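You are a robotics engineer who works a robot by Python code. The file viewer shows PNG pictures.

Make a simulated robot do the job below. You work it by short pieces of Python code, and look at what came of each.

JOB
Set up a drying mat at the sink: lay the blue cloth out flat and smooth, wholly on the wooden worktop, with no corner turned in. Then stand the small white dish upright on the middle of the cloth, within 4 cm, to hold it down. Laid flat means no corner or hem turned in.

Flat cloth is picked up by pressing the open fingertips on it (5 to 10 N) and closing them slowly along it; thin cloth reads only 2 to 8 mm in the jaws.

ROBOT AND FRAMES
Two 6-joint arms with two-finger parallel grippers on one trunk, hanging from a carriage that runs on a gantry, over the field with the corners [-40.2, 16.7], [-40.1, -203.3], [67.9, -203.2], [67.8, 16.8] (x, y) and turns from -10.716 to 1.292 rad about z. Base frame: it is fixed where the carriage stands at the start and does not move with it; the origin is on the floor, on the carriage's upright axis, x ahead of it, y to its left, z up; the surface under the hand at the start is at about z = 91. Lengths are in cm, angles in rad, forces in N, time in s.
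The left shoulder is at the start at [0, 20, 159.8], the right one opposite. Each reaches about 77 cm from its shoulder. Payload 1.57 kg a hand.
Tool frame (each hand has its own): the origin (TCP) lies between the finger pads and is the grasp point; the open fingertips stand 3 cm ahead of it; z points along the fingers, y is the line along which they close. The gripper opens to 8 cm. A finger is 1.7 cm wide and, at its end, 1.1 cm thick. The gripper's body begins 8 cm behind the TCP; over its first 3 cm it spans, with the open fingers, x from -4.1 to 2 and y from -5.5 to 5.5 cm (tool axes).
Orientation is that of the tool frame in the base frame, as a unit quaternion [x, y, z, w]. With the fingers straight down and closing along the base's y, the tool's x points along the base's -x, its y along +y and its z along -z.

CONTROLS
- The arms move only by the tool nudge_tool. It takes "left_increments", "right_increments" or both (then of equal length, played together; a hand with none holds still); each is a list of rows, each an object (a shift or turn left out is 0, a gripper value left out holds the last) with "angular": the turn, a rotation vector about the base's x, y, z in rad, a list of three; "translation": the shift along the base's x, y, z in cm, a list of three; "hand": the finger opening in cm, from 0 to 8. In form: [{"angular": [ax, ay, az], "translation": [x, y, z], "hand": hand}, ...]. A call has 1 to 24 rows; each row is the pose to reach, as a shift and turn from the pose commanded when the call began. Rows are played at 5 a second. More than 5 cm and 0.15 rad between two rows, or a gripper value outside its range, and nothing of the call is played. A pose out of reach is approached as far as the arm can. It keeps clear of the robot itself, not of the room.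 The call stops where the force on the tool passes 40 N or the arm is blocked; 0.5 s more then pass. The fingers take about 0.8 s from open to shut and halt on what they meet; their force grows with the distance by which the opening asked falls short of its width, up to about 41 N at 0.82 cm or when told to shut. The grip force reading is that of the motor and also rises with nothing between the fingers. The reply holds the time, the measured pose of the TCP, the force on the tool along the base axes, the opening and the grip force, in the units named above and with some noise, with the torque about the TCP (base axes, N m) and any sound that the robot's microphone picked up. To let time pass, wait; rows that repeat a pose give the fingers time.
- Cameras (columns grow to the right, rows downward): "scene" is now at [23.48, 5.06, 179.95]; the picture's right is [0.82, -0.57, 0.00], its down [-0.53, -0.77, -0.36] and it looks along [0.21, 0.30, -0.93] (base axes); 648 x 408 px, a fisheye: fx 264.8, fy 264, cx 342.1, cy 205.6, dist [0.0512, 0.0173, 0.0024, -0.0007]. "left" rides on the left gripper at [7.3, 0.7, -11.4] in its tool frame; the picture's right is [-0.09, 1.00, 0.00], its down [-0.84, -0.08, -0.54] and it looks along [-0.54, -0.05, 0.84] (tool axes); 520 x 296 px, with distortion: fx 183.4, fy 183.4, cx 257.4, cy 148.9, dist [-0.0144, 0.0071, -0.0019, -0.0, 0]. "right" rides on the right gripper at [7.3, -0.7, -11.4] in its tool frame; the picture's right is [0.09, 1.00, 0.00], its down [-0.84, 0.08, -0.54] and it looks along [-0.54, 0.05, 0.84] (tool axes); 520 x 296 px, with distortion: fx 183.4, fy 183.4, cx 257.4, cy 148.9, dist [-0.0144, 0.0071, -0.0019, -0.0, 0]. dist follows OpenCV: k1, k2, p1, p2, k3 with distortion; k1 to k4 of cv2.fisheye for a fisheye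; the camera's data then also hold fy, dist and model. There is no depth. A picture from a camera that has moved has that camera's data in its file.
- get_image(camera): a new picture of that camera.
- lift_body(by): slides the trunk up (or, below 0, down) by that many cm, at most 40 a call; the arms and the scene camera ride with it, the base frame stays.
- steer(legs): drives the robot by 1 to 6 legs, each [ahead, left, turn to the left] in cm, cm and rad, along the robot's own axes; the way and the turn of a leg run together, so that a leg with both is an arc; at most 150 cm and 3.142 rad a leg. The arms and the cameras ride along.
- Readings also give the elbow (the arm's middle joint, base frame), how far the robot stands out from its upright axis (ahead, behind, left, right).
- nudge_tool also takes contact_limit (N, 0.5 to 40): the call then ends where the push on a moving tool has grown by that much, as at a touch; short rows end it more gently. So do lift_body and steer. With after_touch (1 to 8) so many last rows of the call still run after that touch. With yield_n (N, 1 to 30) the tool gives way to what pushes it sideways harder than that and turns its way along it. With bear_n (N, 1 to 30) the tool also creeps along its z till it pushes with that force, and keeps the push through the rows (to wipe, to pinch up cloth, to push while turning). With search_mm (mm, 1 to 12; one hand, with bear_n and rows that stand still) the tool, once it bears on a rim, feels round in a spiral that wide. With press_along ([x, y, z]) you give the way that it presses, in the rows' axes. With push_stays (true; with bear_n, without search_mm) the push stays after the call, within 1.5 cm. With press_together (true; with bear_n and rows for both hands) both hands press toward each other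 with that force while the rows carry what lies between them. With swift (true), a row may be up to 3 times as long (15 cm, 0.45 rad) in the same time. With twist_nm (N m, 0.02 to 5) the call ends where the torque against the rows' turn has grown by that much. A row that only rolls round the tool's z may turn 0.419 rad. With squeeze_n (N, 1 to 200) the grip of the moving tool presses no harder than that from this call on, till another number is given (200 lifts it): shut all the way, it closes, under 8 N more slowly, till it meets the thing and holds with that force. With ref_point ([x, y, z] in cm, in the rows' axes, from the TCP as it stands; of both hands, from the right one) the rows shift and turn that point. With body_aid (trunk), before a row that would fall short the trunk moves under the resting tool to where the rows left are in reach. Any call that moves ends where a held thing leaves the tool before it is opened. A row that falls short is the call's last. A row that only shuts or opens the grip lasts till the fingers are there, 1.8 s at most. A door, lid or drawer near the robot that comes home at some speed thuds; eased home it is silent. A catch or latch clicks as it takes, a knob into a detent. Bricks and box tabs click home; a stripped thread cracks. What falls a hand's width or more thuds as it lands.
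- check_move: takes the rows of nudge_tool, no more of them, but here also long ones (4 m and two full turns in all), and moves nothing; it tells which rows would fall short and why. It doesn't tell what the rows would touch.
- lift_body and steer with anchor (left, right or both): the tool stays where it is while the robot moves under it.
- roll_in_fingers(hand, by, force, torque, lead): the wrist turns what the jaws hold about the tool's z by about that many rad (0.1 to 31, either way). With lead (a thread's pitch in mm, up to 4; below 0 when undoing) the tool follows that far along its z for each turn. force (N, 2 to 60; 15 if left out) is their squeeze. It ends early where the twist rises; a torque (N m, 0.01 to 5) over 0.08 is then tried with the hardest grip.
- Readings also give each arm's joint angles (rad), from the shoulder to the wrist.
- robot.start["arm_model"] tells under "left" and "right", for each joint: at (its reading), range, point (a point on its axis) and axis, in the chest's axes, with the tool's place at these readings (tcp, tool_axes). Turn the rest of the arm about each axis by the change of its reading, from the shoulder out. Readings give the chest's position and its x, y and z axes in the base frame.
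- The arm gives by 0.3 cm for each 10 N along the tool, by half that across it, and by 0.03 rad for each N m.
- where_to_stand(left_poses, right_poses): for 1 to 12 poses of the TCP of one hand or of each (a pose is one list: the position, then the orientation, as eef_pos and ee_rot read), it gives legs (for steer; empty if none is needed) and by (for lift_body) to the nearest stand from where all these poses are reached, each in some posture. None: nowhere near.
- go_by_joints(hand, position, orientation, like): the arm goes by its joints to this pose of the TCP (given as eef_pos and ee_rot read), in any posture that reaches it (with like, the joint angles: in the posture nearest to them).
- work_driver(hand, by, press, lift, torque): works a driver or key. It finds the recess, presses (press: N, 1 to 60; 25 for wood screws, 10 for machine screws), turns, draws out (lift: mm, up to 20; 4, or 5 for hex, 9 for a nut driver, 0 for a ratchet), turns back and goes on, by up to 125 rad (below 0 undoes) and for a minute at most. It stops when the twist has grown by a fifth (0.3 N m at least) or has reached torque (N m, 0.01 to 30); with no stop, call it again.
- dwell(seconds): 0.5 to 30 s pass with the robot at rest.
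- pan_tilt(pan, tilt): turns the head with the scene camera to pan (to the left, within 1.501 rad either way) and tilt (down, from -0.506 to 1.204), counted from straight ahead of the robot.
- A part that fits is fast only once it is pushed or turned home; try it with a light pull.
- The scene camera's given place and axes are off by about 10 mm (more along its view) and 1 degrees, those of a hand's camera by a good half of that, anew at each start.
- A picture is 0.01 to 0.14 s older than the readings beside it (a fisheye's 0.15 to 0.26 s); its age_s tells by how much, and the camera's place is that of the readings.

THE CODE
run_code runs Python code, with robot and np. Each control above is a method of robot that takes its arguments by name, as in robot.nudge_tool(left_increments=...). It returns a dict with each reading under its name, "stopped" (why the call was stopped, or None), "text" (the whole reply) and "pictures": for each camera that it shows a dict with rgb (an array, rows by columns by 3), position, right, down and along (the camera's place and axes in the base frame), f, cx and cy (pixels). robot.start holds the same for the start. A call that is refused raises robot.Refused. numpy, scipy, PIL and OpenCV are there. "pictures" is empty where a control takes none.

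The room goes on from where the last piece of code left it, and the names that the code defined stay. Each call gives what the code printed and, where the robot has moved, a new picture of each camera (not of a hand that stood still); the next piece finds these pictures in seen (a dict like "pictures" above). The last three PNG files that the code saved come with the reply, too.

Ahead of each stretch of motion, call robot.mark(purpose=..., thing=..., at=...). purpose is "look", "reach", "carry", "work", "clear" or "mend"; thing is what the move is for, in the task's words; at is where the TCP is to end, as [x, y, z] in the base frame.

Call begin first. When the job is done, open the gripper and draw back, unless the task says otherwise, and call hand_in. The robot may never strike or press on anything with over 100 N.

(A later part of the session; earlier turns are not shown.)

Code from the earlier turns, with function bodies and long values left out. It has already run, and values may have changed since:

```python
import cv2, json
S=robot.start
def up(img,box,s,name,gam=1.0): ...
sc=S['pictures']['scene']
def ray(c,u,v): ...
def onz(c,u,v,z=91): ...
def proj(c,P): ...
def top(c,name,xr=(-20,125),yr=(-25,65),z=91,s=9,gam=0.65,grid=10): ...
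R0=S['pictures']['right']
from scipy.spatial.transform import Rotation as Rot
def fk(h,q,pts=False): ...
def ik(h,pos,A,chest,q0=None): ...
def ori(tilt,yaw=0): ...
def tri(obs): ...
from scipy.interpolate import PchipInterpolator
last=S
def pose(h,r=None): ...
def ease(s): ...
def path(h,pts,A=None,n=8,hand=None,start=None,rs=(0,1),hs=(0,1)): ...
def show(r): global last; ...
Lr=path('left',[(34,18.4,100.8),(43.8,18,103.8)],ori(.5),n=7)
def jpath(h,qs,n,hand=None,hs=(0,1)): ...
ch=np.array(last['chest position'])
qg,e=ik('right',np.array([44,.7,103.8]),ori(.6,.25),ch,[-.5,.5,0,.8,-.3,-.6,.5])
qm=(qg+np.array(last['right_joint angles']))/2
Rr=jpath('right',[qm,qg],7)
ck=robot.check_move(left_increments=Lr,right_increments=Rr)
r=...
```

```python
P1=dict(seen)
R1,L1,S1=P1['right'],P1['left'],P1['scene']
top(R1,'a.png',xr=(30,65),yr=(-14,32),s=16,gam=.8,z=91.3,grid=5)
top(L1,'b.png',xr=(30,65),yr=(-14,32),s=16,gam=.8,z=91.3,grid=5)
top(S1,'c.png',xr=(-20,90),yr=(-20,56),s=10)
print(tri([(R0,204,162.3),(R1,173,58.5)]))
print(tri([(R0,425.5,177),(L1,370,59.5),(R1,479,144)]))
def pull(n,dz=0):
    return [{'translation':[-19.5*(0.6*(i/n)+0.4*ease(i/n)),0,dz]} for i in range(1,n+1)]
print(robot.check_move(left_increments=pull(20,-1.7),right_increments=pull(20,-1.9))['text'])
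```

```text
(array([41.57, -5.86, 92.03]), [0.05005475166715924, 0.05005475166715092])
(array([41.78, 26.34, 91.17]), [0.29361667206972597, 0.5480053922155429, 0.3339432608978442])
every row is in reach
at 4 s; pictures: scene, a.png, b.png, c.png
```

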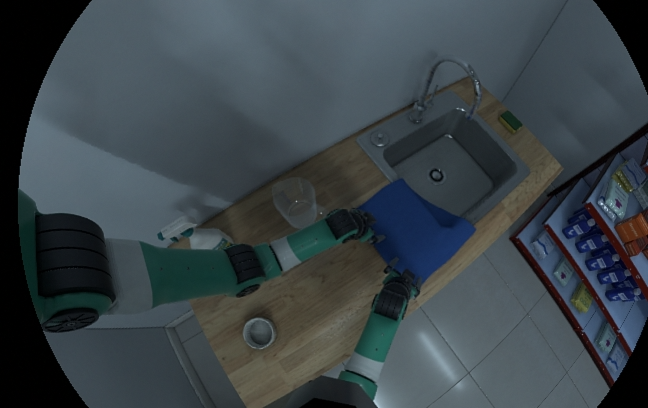

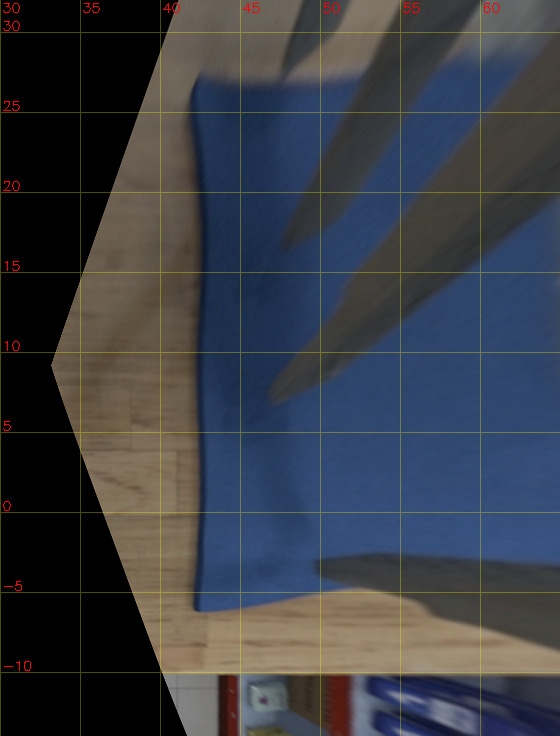

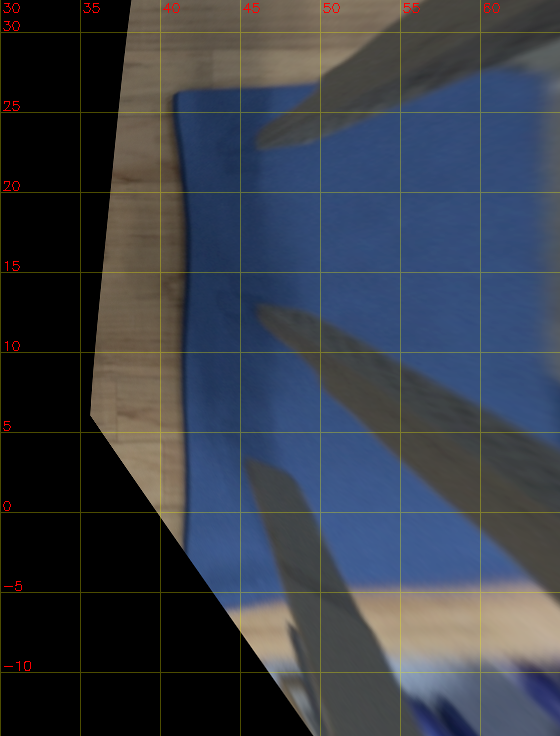

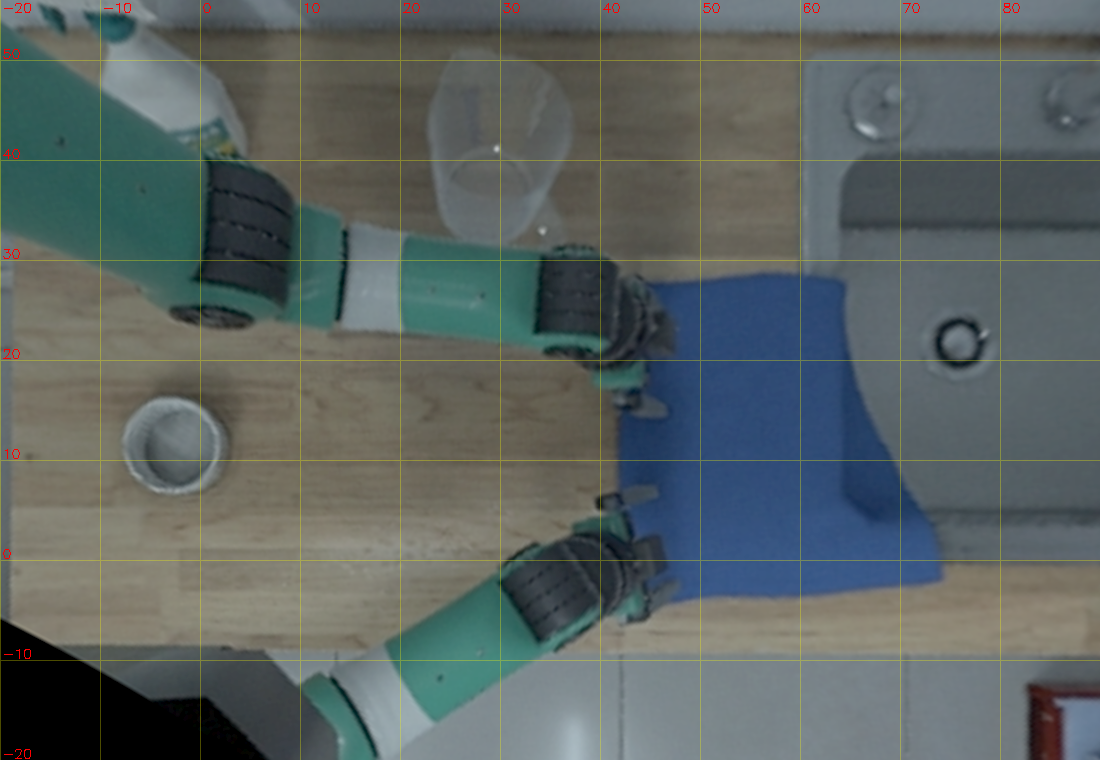

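```python
robot.mark(purpose='work',thing='blue cloth',at=[43.7,0.7,94.2])
dl=[{'translation':[-.2*k,0,-1.0*k]} for k in (.5,.9,1,1,1,1)]
dr=[{'translation':[-.2*k,0,-1.3*k]} for k in (.5,.9,1,1,1,1)]
r=robot.nudge_tool(left_increments=dl,right_increments=dr,bear_n=6,press_along=[0,0,-1]);show(r);print(r['text'])
```

```text
stopped: None
t 5.1
left_eef_pos [43.82, 17.99, 94.33]
left_ee_rot [0.0, 0.969, -0.001, 0.248]
left_force [-1.4, -1.7, 7.1]
left_width 8.01
right_eef_pos [43.97, 0.82, 94.23]
right_ee_rot [-0.119, 0.947, 0.037, 0.297]
right_force [0.5, 0.1, 3.5]
right_torque [-0.02, -0.03, 0.02]
right_width 7.98
right_finger_force 0.1
right_joint angles [-0.51, 0.473, 0.0, 0.614, -0.305, -0.517, 0.483]
chest position [-0.0, 0.05, 152.02]
t: 5.1
left_eef_pos: [43.82, 17.99, 94.33]
left_ee_rot: [0.0, 0.969, -0.001, 0.248]
left_force: [-1.4, -1.7, 7.1]
left_mean force: [-1.54, -0.26, 7.07]
left_torque: [-0.01, -0.03, -0.01]
left_width: 8.01
left_finger_force: 0.0
left_joint angles: [-0.061, 0.272, 0.0, 1.018, -0.04, -0.787, 0.082]
left_elbow: [11.42, 19.1, 123.8]
right_eef_pos: [43.97, 0.82, 94.23]
right_ee_rot: [-0.119, 0.947, 0.037, 0.297]
right_force: [0.5, 0.1, 3.5]
right_mean force: [-0.87, -0.89, 8.63]
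right_torque: [-0.02, -0.03, 0.02]
right_width: 7.98
right_finger_force: 0.1
right_joint angles: [-0.51, 0.473, 0.0, 0.614, -0.305, -0.517, 0.483]
right_elbow: [14.64, -11.63, 126.28]
left joints allow a turn about the tool's z of: [2.967, -2.793]
right joints allow a turn about the tool's z of: [2.443, -3.491]
trunk travel left (down, up): [-52.0, 11.6]
robot x, y, heading: [-0.17, -0.01, 0.001]
stands out: [47.5, 9.4, 26.6, 28.5]
chest position: [-0.0, 0.05, 152.02]
chest axes: [[1.0, 0.0, 0.0004], [0.0, 1.0, 0.0], [-0.0004, 0.0, 1.0]]
head pan, tilt: [0.969, 1.201]
at 5 s; pictures: scene, right, left
```

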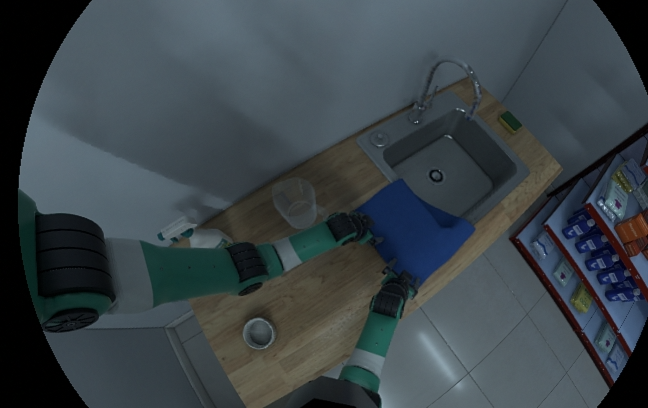

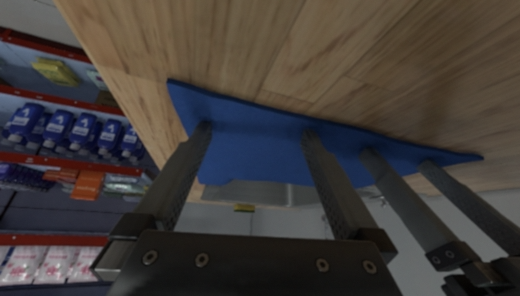

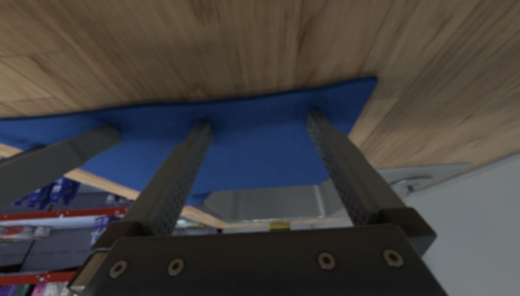

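```python
robot.mark(purpose='work',thing='blue cloth',at=[24.5,0.8,94.2])
def pull(D,n):
    return [{'translation':[-D*(0.7*(i/n)+0.3*ease(i/n)),0,0]} for i in range(1,n+1)]
r=robot.nudge_tool(left_increments=pull(9,11),right_increments=pull(9,11),bear_n=6,press_along=[0,0,-1]);show(r)
```

```text
stopped: None
t 7.8
left_eef_pos [34.95, 17.9, 94.34]
left_ee_rot [0.0, 0.968, 0.0, 0.251]
left_force [1.2, -0.1, 5.9]
left_width 8.01
right_eef_pos [34.97, 0.66, 94.29]
right_ee_rot [-0.117, 0.947, 0.036, 0.298]
right_force [1.5, 0.7, 6.1]
right_torque [0.04, -0.1, -0.03]
right_width 7.98
right_finger_force 0.1
right_joint angles [-0.665, 0.115, 0.0, 1.175, -0.347, -0.754, 0.607]
chest position [0.17, 0.02, 151.98]
at 8 s; pictures: scene, right, left
```

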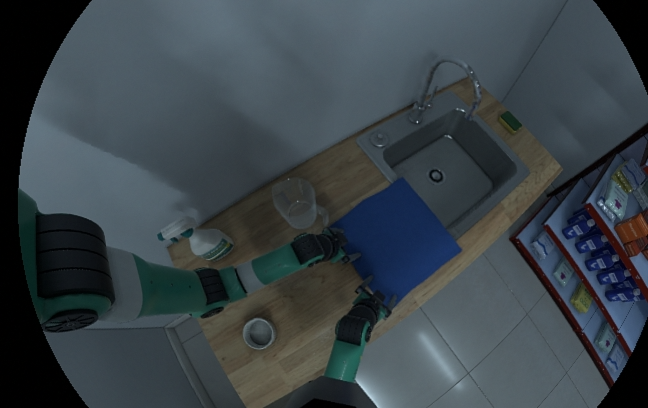

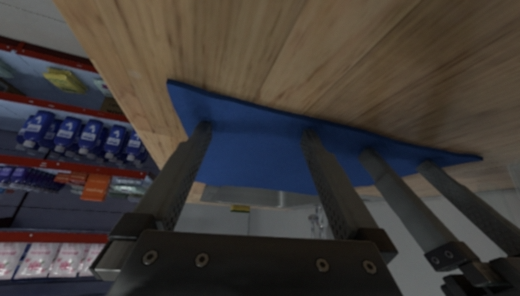

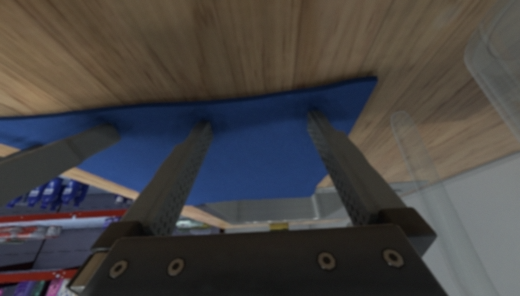

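```python
P2=dict(seen)
top(P2['scene'],'a.png',xr=(10,85),yr=(-15,45),s=14,grid=5)
up(P2['scene']['rgb'],(310,165,480,320),6,'b.png',0.6)
```

```text
at 8 s; pictures: a.png, b.png
```

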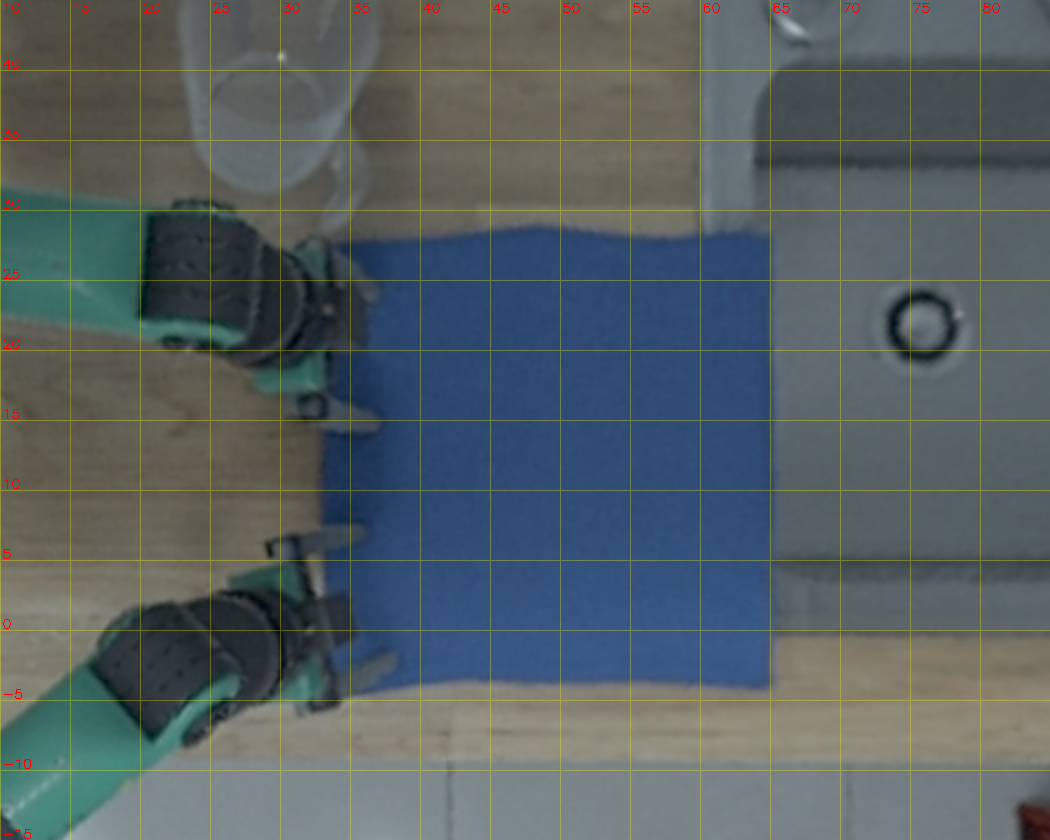

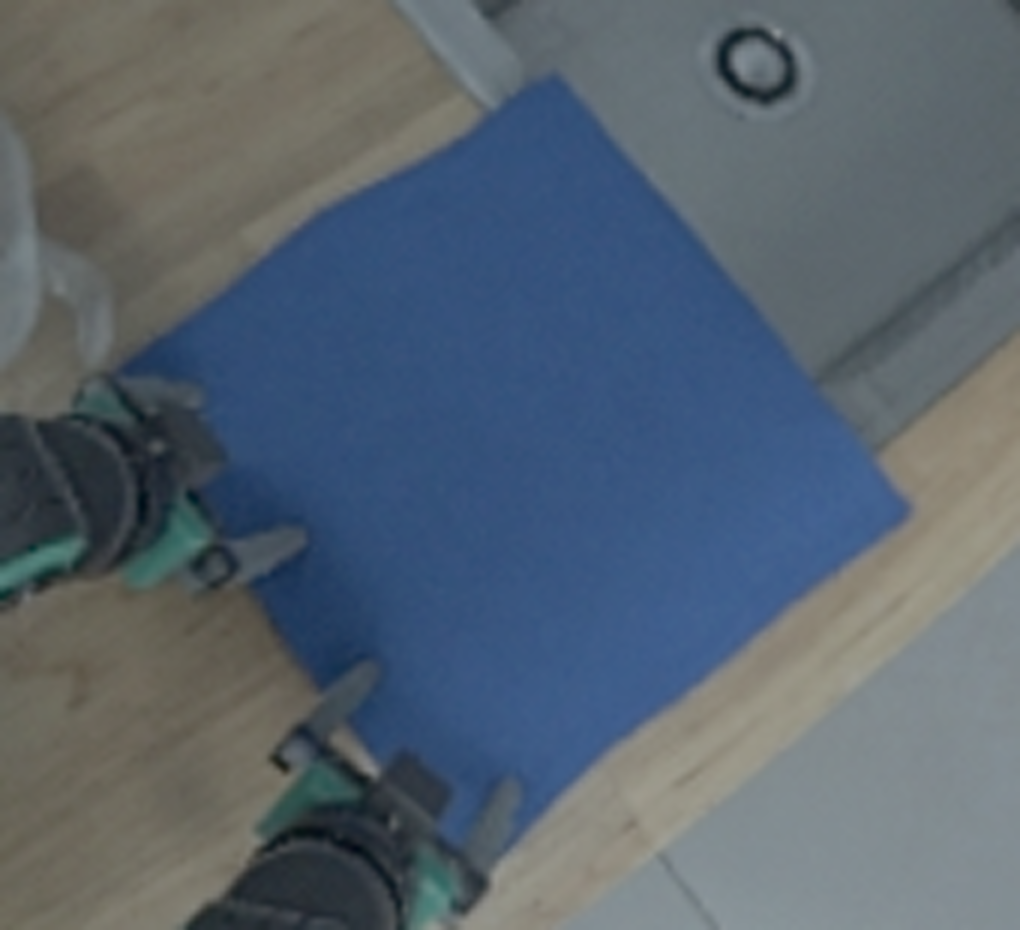

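```python
r=robot.nudge_tool(left_increments=pull(10,12),right_increments=pull(10,12),bear_n=6,press_along=[0,0,-1]);show(r)
c=robot.get_image(camera='scene')
print(c.keys())
c=c['pictures']['scene'] if 'pictures' in c else c
top(c,'a.png',xr=(-15,75),yr=(-15,45),s=13,grid=5)
```

```text
stopped: None
t 10.7
left_eef_pos [24.94, 17.98, 94.25]
left_ee_rot [0.0, 0.968, 0.0, 0.251]
left_force [1.5, 0.8, 6.0]
left_width 8.01
right_eef_pos [24.97, 0.72, 94.29]
right_ee_rot [-0.117, 0.947, 0.036, 0.298]
right_force [1.5, -0.1, 6.3]
right_torque [0.01, -0.11, -0.02]
right_width 7.98
right_finger_force 0.0
right_joint angles [-0.96, -0.126, 0.0, 1.45, -0.497, -0.902, 0.941]
chest position [0.18, 0.02, 151.98]
dict_keys(['stopped', 'text', 'taken', 'pictures'])
at 11 s; pictures: scene, right, left, a.png
```

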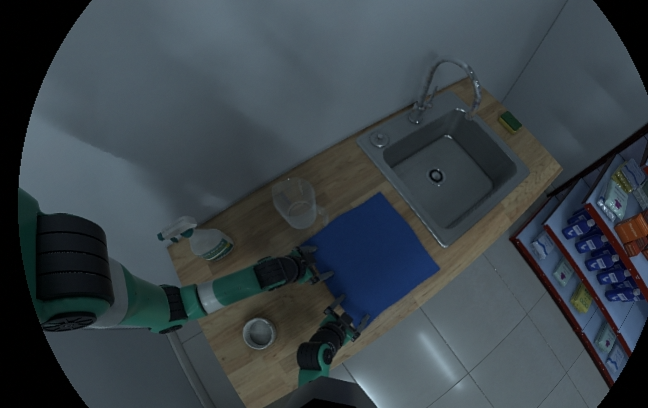

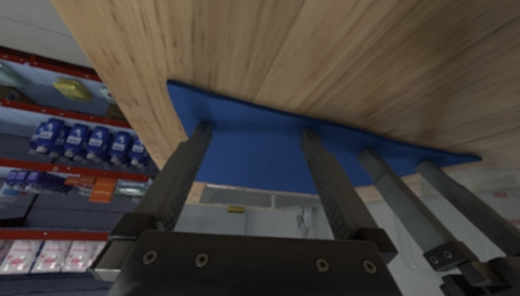

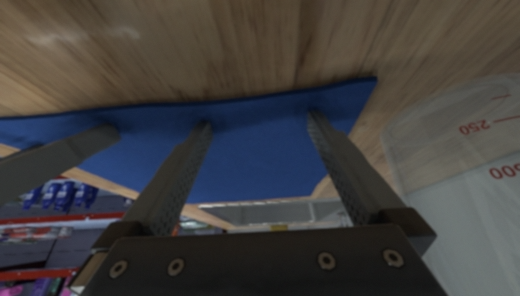

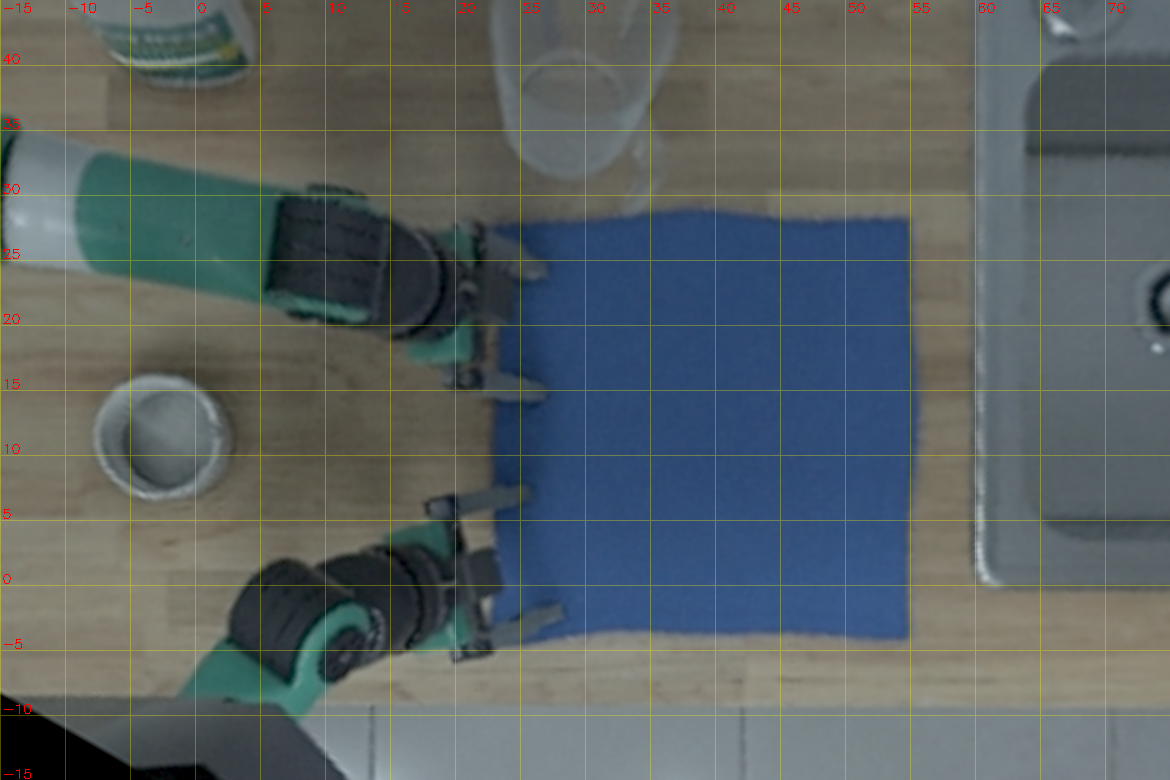

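```python
P3=dict(seen)
print('wall foot',[onz(sc,u,v,0) for u,v in ((183,330),(222,400))])
ch=np.array(last['chest position'])
for nm,p,t,yaw in (('pre',(3.2,6.5,101.5),.7,1.46),('pick',(3.2,9.6,96),.6,1.46),('pick.55',(3.2,9.6,96),.55,1.46),('lift',(4,9.6,99),.6,1.44),('mid',(15,9,99),.6,1.1),('mid2',(28,8,99),.6,.8),('over',(40,7,99),.6,.6),('place',(40.6,6.9,96.4),.6,.6)):
    print(nm,*ik('right',np.array(p),ori(t,yaw),ch,[-yaw,0,0,1.4,0,-.8,0]))
for p,t in (((19,21.5,104),.7),((19,21.5,104),.8),((21,21.5,104),.75)):
    q,e=ik('left',np.array(p),ori(t,0.05),ch,last['left_joint angles']);print(q,e,fk('left',q,1)[2][3]+ch)
```

```text
wall foot [array([-84.6 ,  48.36,   0.  ]), array([-83.76,  -7.71,  -0.  ])]
pre [-1.45 -0.48  0.    1.99  0.01 -0.8  -0.01] 6.523716320193582e-14
pick [-1.48 -0.29  0.    1.69 -0.01 -0.79  0.02] 1.396935813168577e-14
pick.55 [-1.47 -0.27  0.    1.69 -0.01 -0.88  0.02] 3.6059230867527193e-14
lift [-1.44 -0.32  0.    1.83 -0.   -0.92  0.  ] 1.8362420027628802e-14
mid [-1.1  -0.23  0.    1.76  0.   -0.94 -0.01] 1.7260491999190588e-10
mid2 [-0.78 -0.    0.    1.54  0.01 -0.94 -0.02] 1.686888657801417e-10
over [-0.59  0.32  0.    1.11  0.01 -0.83 -0.01] 1.7430141997543753e-14
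place [-0.58  0.38  0.    0.89  0.02 -0.67 -0.03] 4.607244367752713e-11
[ 0.18 -0.76  0.    2.19  0.13 -0.74 -0.19] 3.532051915520346e-14 [-17.94  16.65 127.71]
[ 0.26 -0.8   0.    2.13  0.28 -0.56 -0.39] 9.460504497620337e-11 [-18.47  15.05 128.39]
[ 0.14 -0.71  0.    2.15  0.09 -0.69 -0.13] 1.0988594047019772e-11 [-16.96  17.63 126.9 ]
at 11 s; pictures: none, as the robot has not moved
```

```python
def lim(rows):
    T=np.array([[0,0,0]]+[r['translation'] for r in rows]);R_=Rot.from_rotvec([[0,0,0]]+[r.get('angular',[0,0,0]) for r in rows])
    return np.linalg.norm(np.diff(T,axis=0),axis=1).max(),(R_[1:]*R_[:-1].inv()).magnitude().max()
def addup(rows,dz):
    return [{'translation':[0,0,dz],'angular':[0,0,0]}]+rows
qr=last['right_joint angles'];ql=last['left_joint angles']
q1,e1=ik('right',np.array([23.8,.7,97.2]),ori(.68,.36),ch,qr)
q2,e2=ik('right',np.array([14,3.2,100.5]),ori(.72,.9),ch,q1)
q3,e3=ik('right',np.array([3.2,6.5,101.5]),ori(.68,1.46),ch,q2)
l1,f1=ik('left',np.array([24.2,18.2,97.5]),ori(.58,0),ch,ql)
l2,f2=ik('left',np.array([20,21.5,104]),ori(.72,.08),ch,l1)
print(q1,q2,q3,l1,l2,e1,e2,e3,f1,f2)
Rr=jpath('right',[q1,q2,q3],14,hand=4.0,hs=(.2,.8));Lr=jpath('left',[l1,l2],8);Lr+= [Lr[-1]]*6
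for rows in (Rr,Lr):
    rows[0]['translation'][2]=max(rows[0]['translation'][2],1.5)
    rows[1]['translation'][2]=max(rows[1]['translation'][2],2.4)
Rr=addup(Rr,.8);Lr=addup(Lr,.8)
for a,b in zip(Rr,Lr): print(np.array(a['translation']),np.array(a['angular']),a.get('hand'),np.array(b['translation']))
print(lim(Rr),lim(Lr))
print(robot.check_move(left_increments=Lr,right_increments=Rr)['text'])
```

```text
[-0.99 -0.24  0.    1.65 -0.49 -0.89  0.84] [-1.19 -0.46  0.    1.92 -0.27 -0.78  0.42] [-1.45 -0.47  0.    1.99  0.01 -0.84 -0.01] [-0.15 -0.47  0.    1.88 -0.11 -0.83  0.2 ] [ 0.07 -0.74  0.    2.18 -0.01 -0.72  0.02] 2.394816423099756e-13 3.4953905997449194e-10 2.5283197486454617e-13 8.641569198290762e-15 3.145684736571905e-14
[0.  0.  0.8] [0 0 0] None [0.  0.  0.8]
[-0.18 -0.05  1.5 ] [ 0.01 -0.02  0.02] 7.98 [-0.12  0.03  1.5 ]
[-0.53 -0.05  2.4 ] [ 0.02 -0.04  0.06] 7.98 [-0.47  0.15  2.58]
[-1.14 -0.11  3.06] [ 0.02 -0.07  0.11] 7.98 [-1.25  0.33  3.96]
[-2.25 -0.18  3.83] [ 0.02 -0.08  0.18] 7.701516034985423 [-2.08  0.8   5.44]
[-4.05  0.01  4.47] [ 0.02 -0.09  0.28] 7.1551846452866865 [-2.88  1.5   6.92]
[-6.29  0.45  5.07] [ 0.03 -0.09  0.39] 6.579844509232265 [-3.68  2.3   8.21]
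[-8.62  1.15  5.69] [ 0.05 -0.09  0.51] 5.99 [-4.43  3.02  9.19]
[-10.68   2.16   6.31] [ 0.06 -0.09  0.63] 5.400155490767737 [-5.03  3.52  9.8 ]
[-12.5    3.39   6.89] [ 0.07 -0.1   0.74] 4.824815354713314 [-5.03  3.52  9.8 ]
[-14.49   4.41   7.34] [ 0.07 -0.09  0.85] 4.278483965014578 [-5.03  3.52  9.8 ]
[-16.55   5.14   7.61] [ 0.07 -0.09  0.96] 4.0 [-5.03  3.52  9.8 ]
[-18.56   5.57   7.68] [ 0.07 -0.08  1.06] 4.0 [-5.03  3.52  9.8 ]
[-20.35   5.71   7.59] [ 0.06 -0.06  1.14] 4.0 [-5.03  3.52  9.8 ]
[-21.79   5.68   7.42] [ 0.06 -0.05  1.21] 4.0 [-5.03  3.52  9.8 ]
(np.float64(2.5061853302561246), np.float64(0.12312870273826299)) (np.float64(1.8268829133892983), np.float64(0.03565100242343836))
every row is in reach
at 11 s; pictures: scene
```

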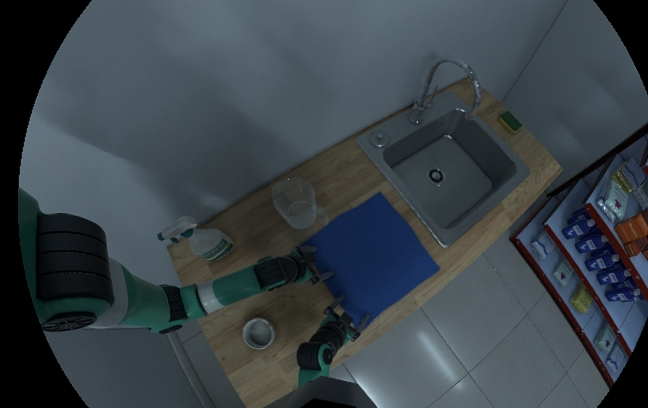

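```python
robot.mark(purpose='reach',thing='small white dish',at=[3.2,6.5,101.5])
r=robot.nudge_tool(left_increments=Lr,right_increments=Rr);show(r)
```

```text
stopped: None
t 14.2
left_eef_pos [19.76, 21.36, 103.84]
left_ee_rot [-0.038, 0.937, 0.014, 0.348]
left_force [1.1, -1.0, 0.1]
left_width 8.01
right_eef_pos [2.94, 6.27, 101.39]
right_ee_rot [-0.63, 0.703, 0.219, 0.247]
right_force [-0.7, -0.5, 0.2]
right_torque [0.0, 0.0, 0.0]
right_width 4.01
right_finger_force 0.1
right_joint angles [-1.466, -0.475, 0.0, 1.991, -0.009, -0.848, 0.009]
chest position [0.05, 0.01, 152.13]
at 14 s; pictures: scene, right, left
```

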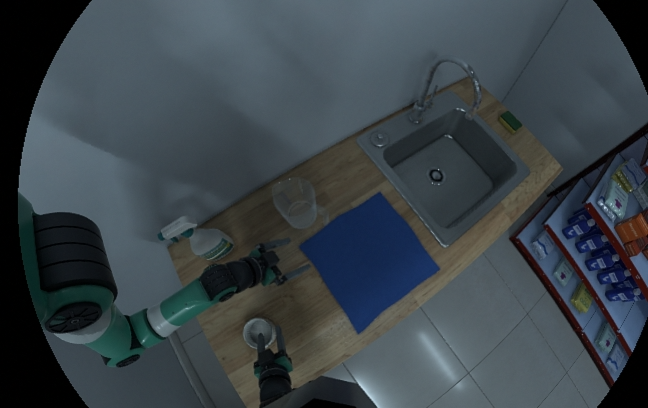

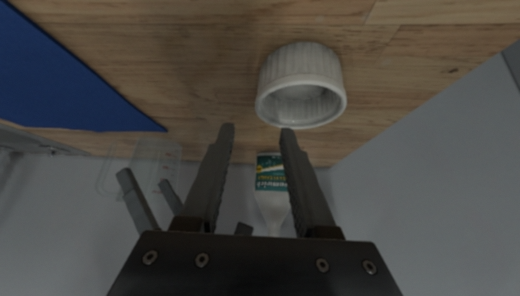

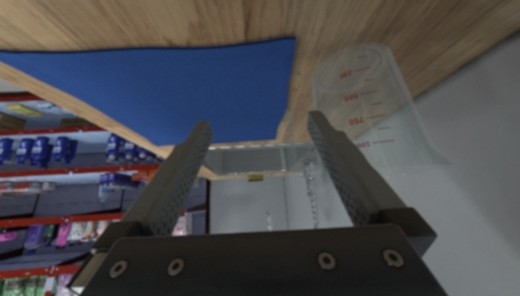

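```python
P4=dict(seen);R4,L4,S4=P4['right'],P4['left'],P4['scene']
up(R4['rgb'][::-1,::-1].copy(),(160,150,280,270),8,'a.png',0.8)
top(S4,'b.png',xr=(-15,75),yr=(-15,45),s=13,grid=5)
up(S4['rgb'],(285,180,455,345),6,'c.png',0.6)
print(R4['position'],R4['along'])
```

```text
[  2.06  -6.56 105.72] [ 0.06  0.94 -0.32]
at 14 s; pictures: a.png, b.png, c.png
```

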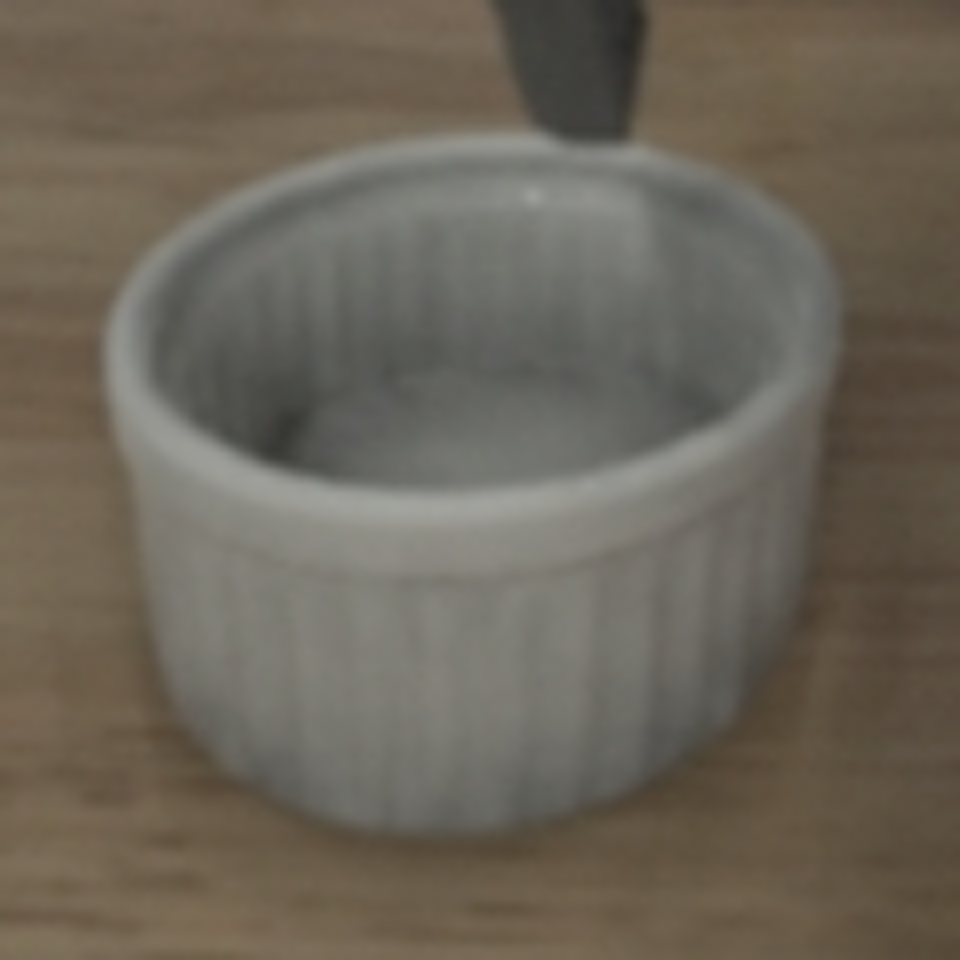

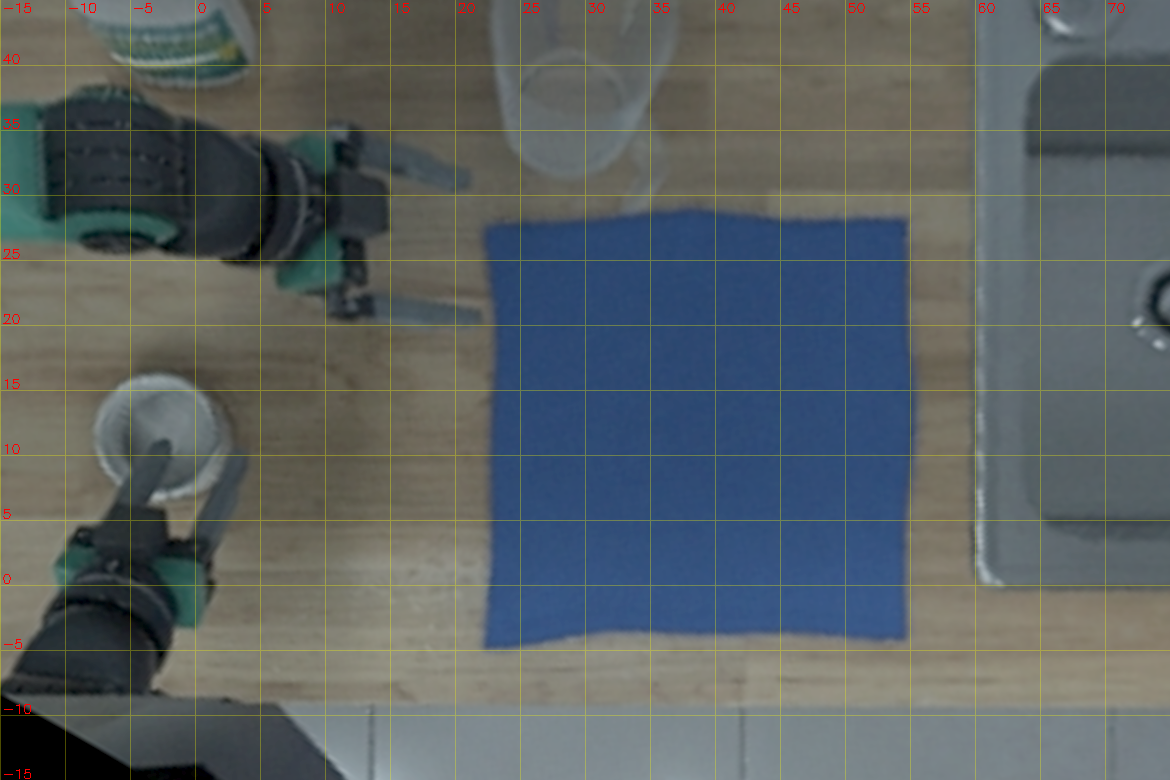

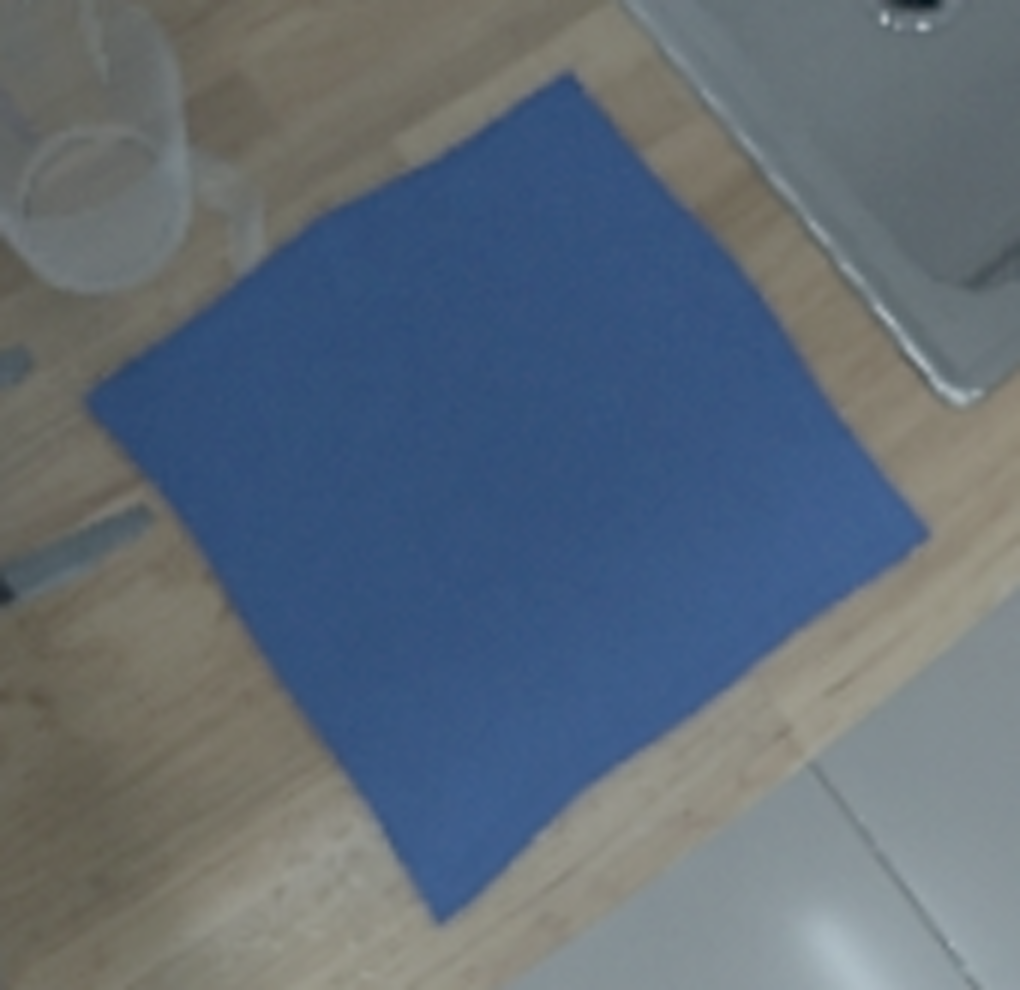

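```python
def unz(p): return (519-(160+(p[0]+.5)/8-.5),295-(150+(p[1]+.5)/8-.5))
rim=[(125,360),(200,245),(330,175),(480,145),(650,165),(770,225),(822,300),(800,385),(700,450),(560,497),(420,508),(280,485),(170,435)]
foot=[(200,745),(300,810),(430,832),(560,815),(680,760),(760,690)]
def circ(P):
    P=np.array(P)[:,:2];s=np.linalg.lstsq(np.c_[2*P,np.ones(len(P))],(P**2).sum(1),rcond=None)[0]
    R=np.sqrt(s[2]+s[0]**2+s[1]**2);return s[:2],round(R,2),round(np.std(np.linalg.norm(P-s[:2],axis=1)),3)
for z in (95,95.5,96,96.5): print(z,circ([onz(R4,*unz(p),z) for p in rim]))
print('foot',circ([onz(R4,*unz(p),91.1) for p in foot]))
# where the camera puts its own fingertips
p,R_=pose('right');A=R_.as_matrix()
for s in (-1,1): print(proj(R4,p+A@np.array([0,s*2.3,3])))
m=(S4['rgb'][...,2].astype(int)-S4['rgb'][...,0]>30)
n,lab,st,ce=cv2.connectedComponentsWithStats(m.astype(np.uint8))
k=lab[260,370];cs=cv2.findContours((lab==k).astype(np.uint8),0,1)[0][0][:,0]
W=np.array([onz(S4,u,v,91.3)[:2] for u,v in cs],np.float32);M=cv2.moments(W)
print('cloth',M['m00'],M['m10']/M['m00'],M['m01']/M['m00'],W.min(0),W.max(0))
```

```text
95 (array([-1.02, 10.87]), np.float64(4.41), np.float64(0.078))
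95.5 (array([-0.87, 10.06]), np.float64(4.2), np.float64(0.075))
96 (array([-0.73,  9.25]), np.float64(4.0), np.float64(0.071))
96.5 (array([-0.59,  8.43]), np.float64(3.79), np.float64(0.067))
foot (array([-0.94, 10.25]), np.float64(4.32), np.float64(0.008))
[[229.59 129.06]]
[[281.81 133.28]]
cloth 1004.5886171702098 38.731366493503224 12.078490130853801 [22.29 -4.77] [55.09 28.73]
at 14 s; pictures: none, as the robot has not moved
```

```python
robot.mark(purpose='reach',thing='small white dish',at=[3.1,9.0,95.7])
Rr=path('right',[(3.08,8.3,98.8),(3.1,9.0,95.7)],ori(.62,1.46),n=6)
r=robot.nudge_tool(right_increments=Rr);show(r)
```

```text
stopped: None
t 16.0
left_eef_pos [19.76, 21.36, 103.84]
left_ee_rot [-0.038, 0.937, 0.014, 0.348]
left_force [0.6, 0.0, -0.2]
left_width 8.01
right_eef_pos [3.06, 9.24, 95.73]
right_ee_rot [-0.635, 0.71, 0.205, 0.225]
right_force [0.4, -0.8, 0.3]
right_torque [-0.01, 0.01, -0.01]
right_width 4.01
right_finger_force 0.0
right_joint angles [-1.459, -0.312, 0.0, 1.67, 0.009, -0.738, -0.005]
chest position [0.05, 0.01, 152.13]
at 16 s; pictures: scene, right
```

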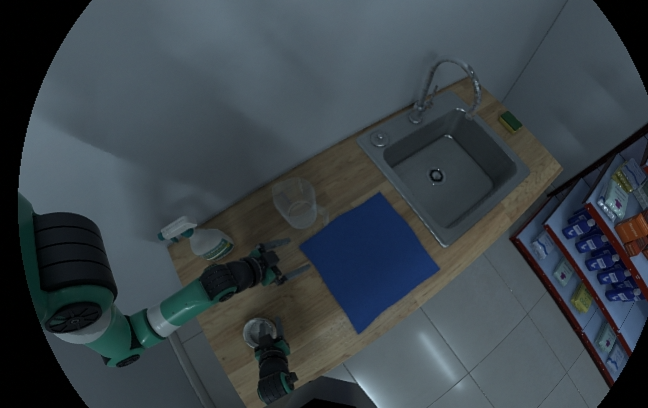

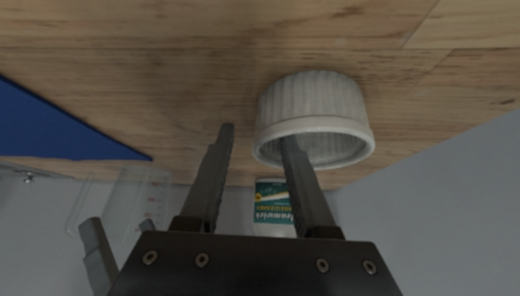

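```python
P5=dict(seen)
r=robot.nudge_tool(right_increments=[{'hand':0}],squeeze_n=28);show(r)
c=r['pictures'].get('right') or robot.get_image(camera='right')['pictures']['right']
up(c['rgb'][::-1,::-1].copy(),(110,90,330,250),5,'a.png',0.8)
```

```text
stopped: None
t 17.5
left_eef_pos [19.73, 21.38, 103.83]
left_ee_rot [-0.038, 0.937, 0.014, 0.348]
left_force [0.2, 0.1, -0.2]
left_width 8.01
right_eef_pos [3.09, 9.11, 95.66]
right_ee_rot [-0.633, 0.712, 0.205, 0.225]
right_force [-1.4, 1.3, 3.2]
right_torque [-0.05, 0.26, -0.06]
right_width 0.85
right_finger_force 26.6
right_joint angles [-1.459, -0.311, 0.0, 1.676, 0.007, -0.747, 0.0]
chest position [0.04, 0.02, 152.13]
at 18 s; pictures: scene, right, a.png
```

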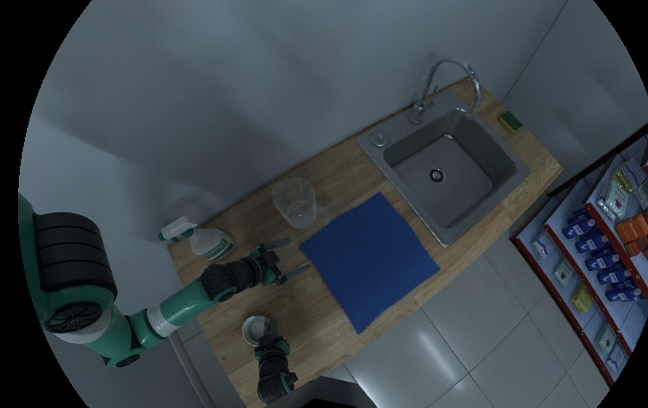

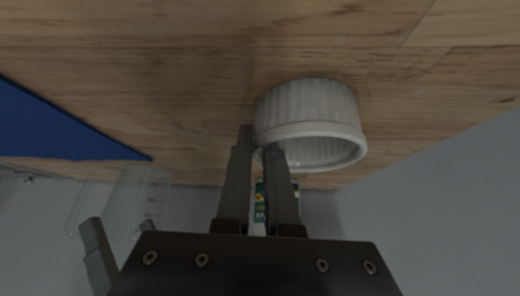

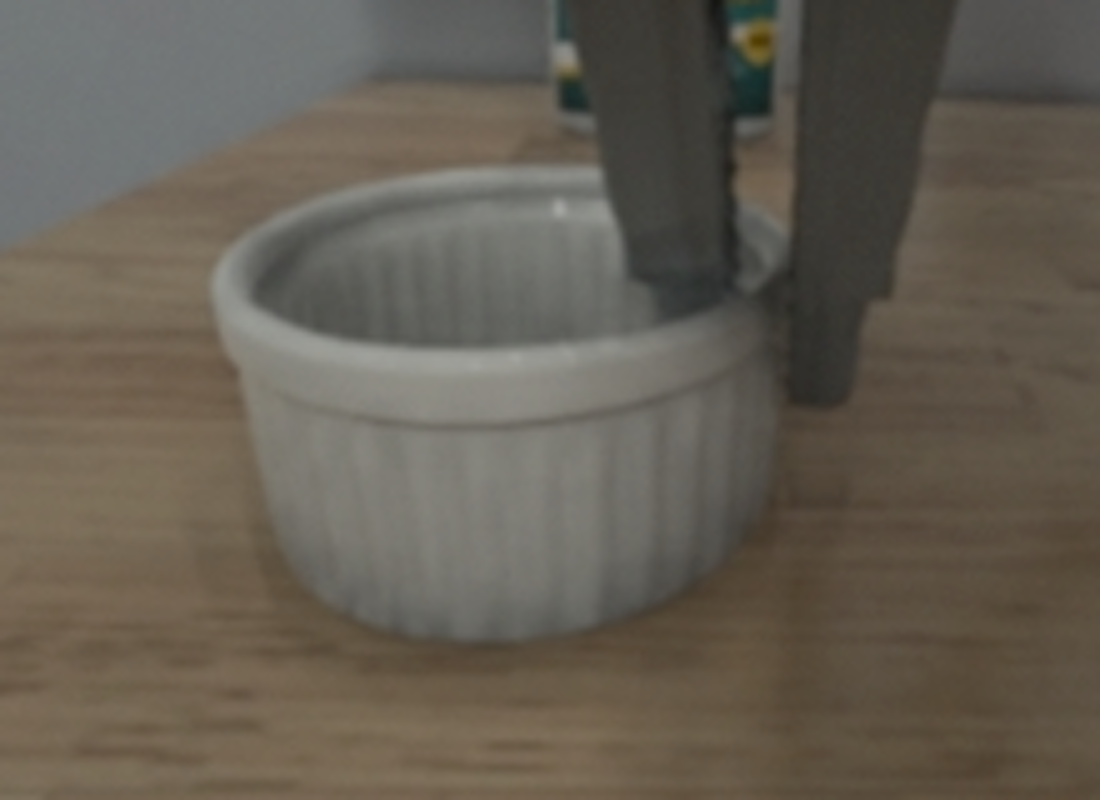

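```python
P6=dict(seen)
robot.mark(purpose='carry',thing='small white dish',at=[40,6.5,96.1])
Rr=path('right',[(3.3,9.1,97.6),(5.0,9.05,99.1)],ori(.62,1.41),n=5)
r=robot.nudge_tool(right_increments=Rr);show(r)
c=r['pictures'].get('right') or robot.get_image(camera='right')['pictures']['right']
up(c['rgb'][::-1,::-1].copy(),(110,90,330,250),5,'a.png',0.8)
```

```text
stopped: None
t 19.1
left_eef_pos [19.76, 21.36, 103.84]
left_ee_rot [-0.038, 0.937, 0.014, 0.348]
left_force [-0.5, 0.7, -0.4]
left_width 8.01
right_eef_pos [5.03, 8.96, 99.09]
right_ee_rot [-0.62, 0.723, 0.197, 0.232]
right_force [0.2, 0.0, 0.2]
right_torque [-0.02, -0.02, -0.01]
right_width 0.37
right_finger_force 0.1
right_joint angles [-1.391, -0.339, 0.0, 1.841, 0.016, -0.887, -0.031]
chest position [0.05, 0.01, 152.13]
at 19 s; pictures: scene, right, a.png
```

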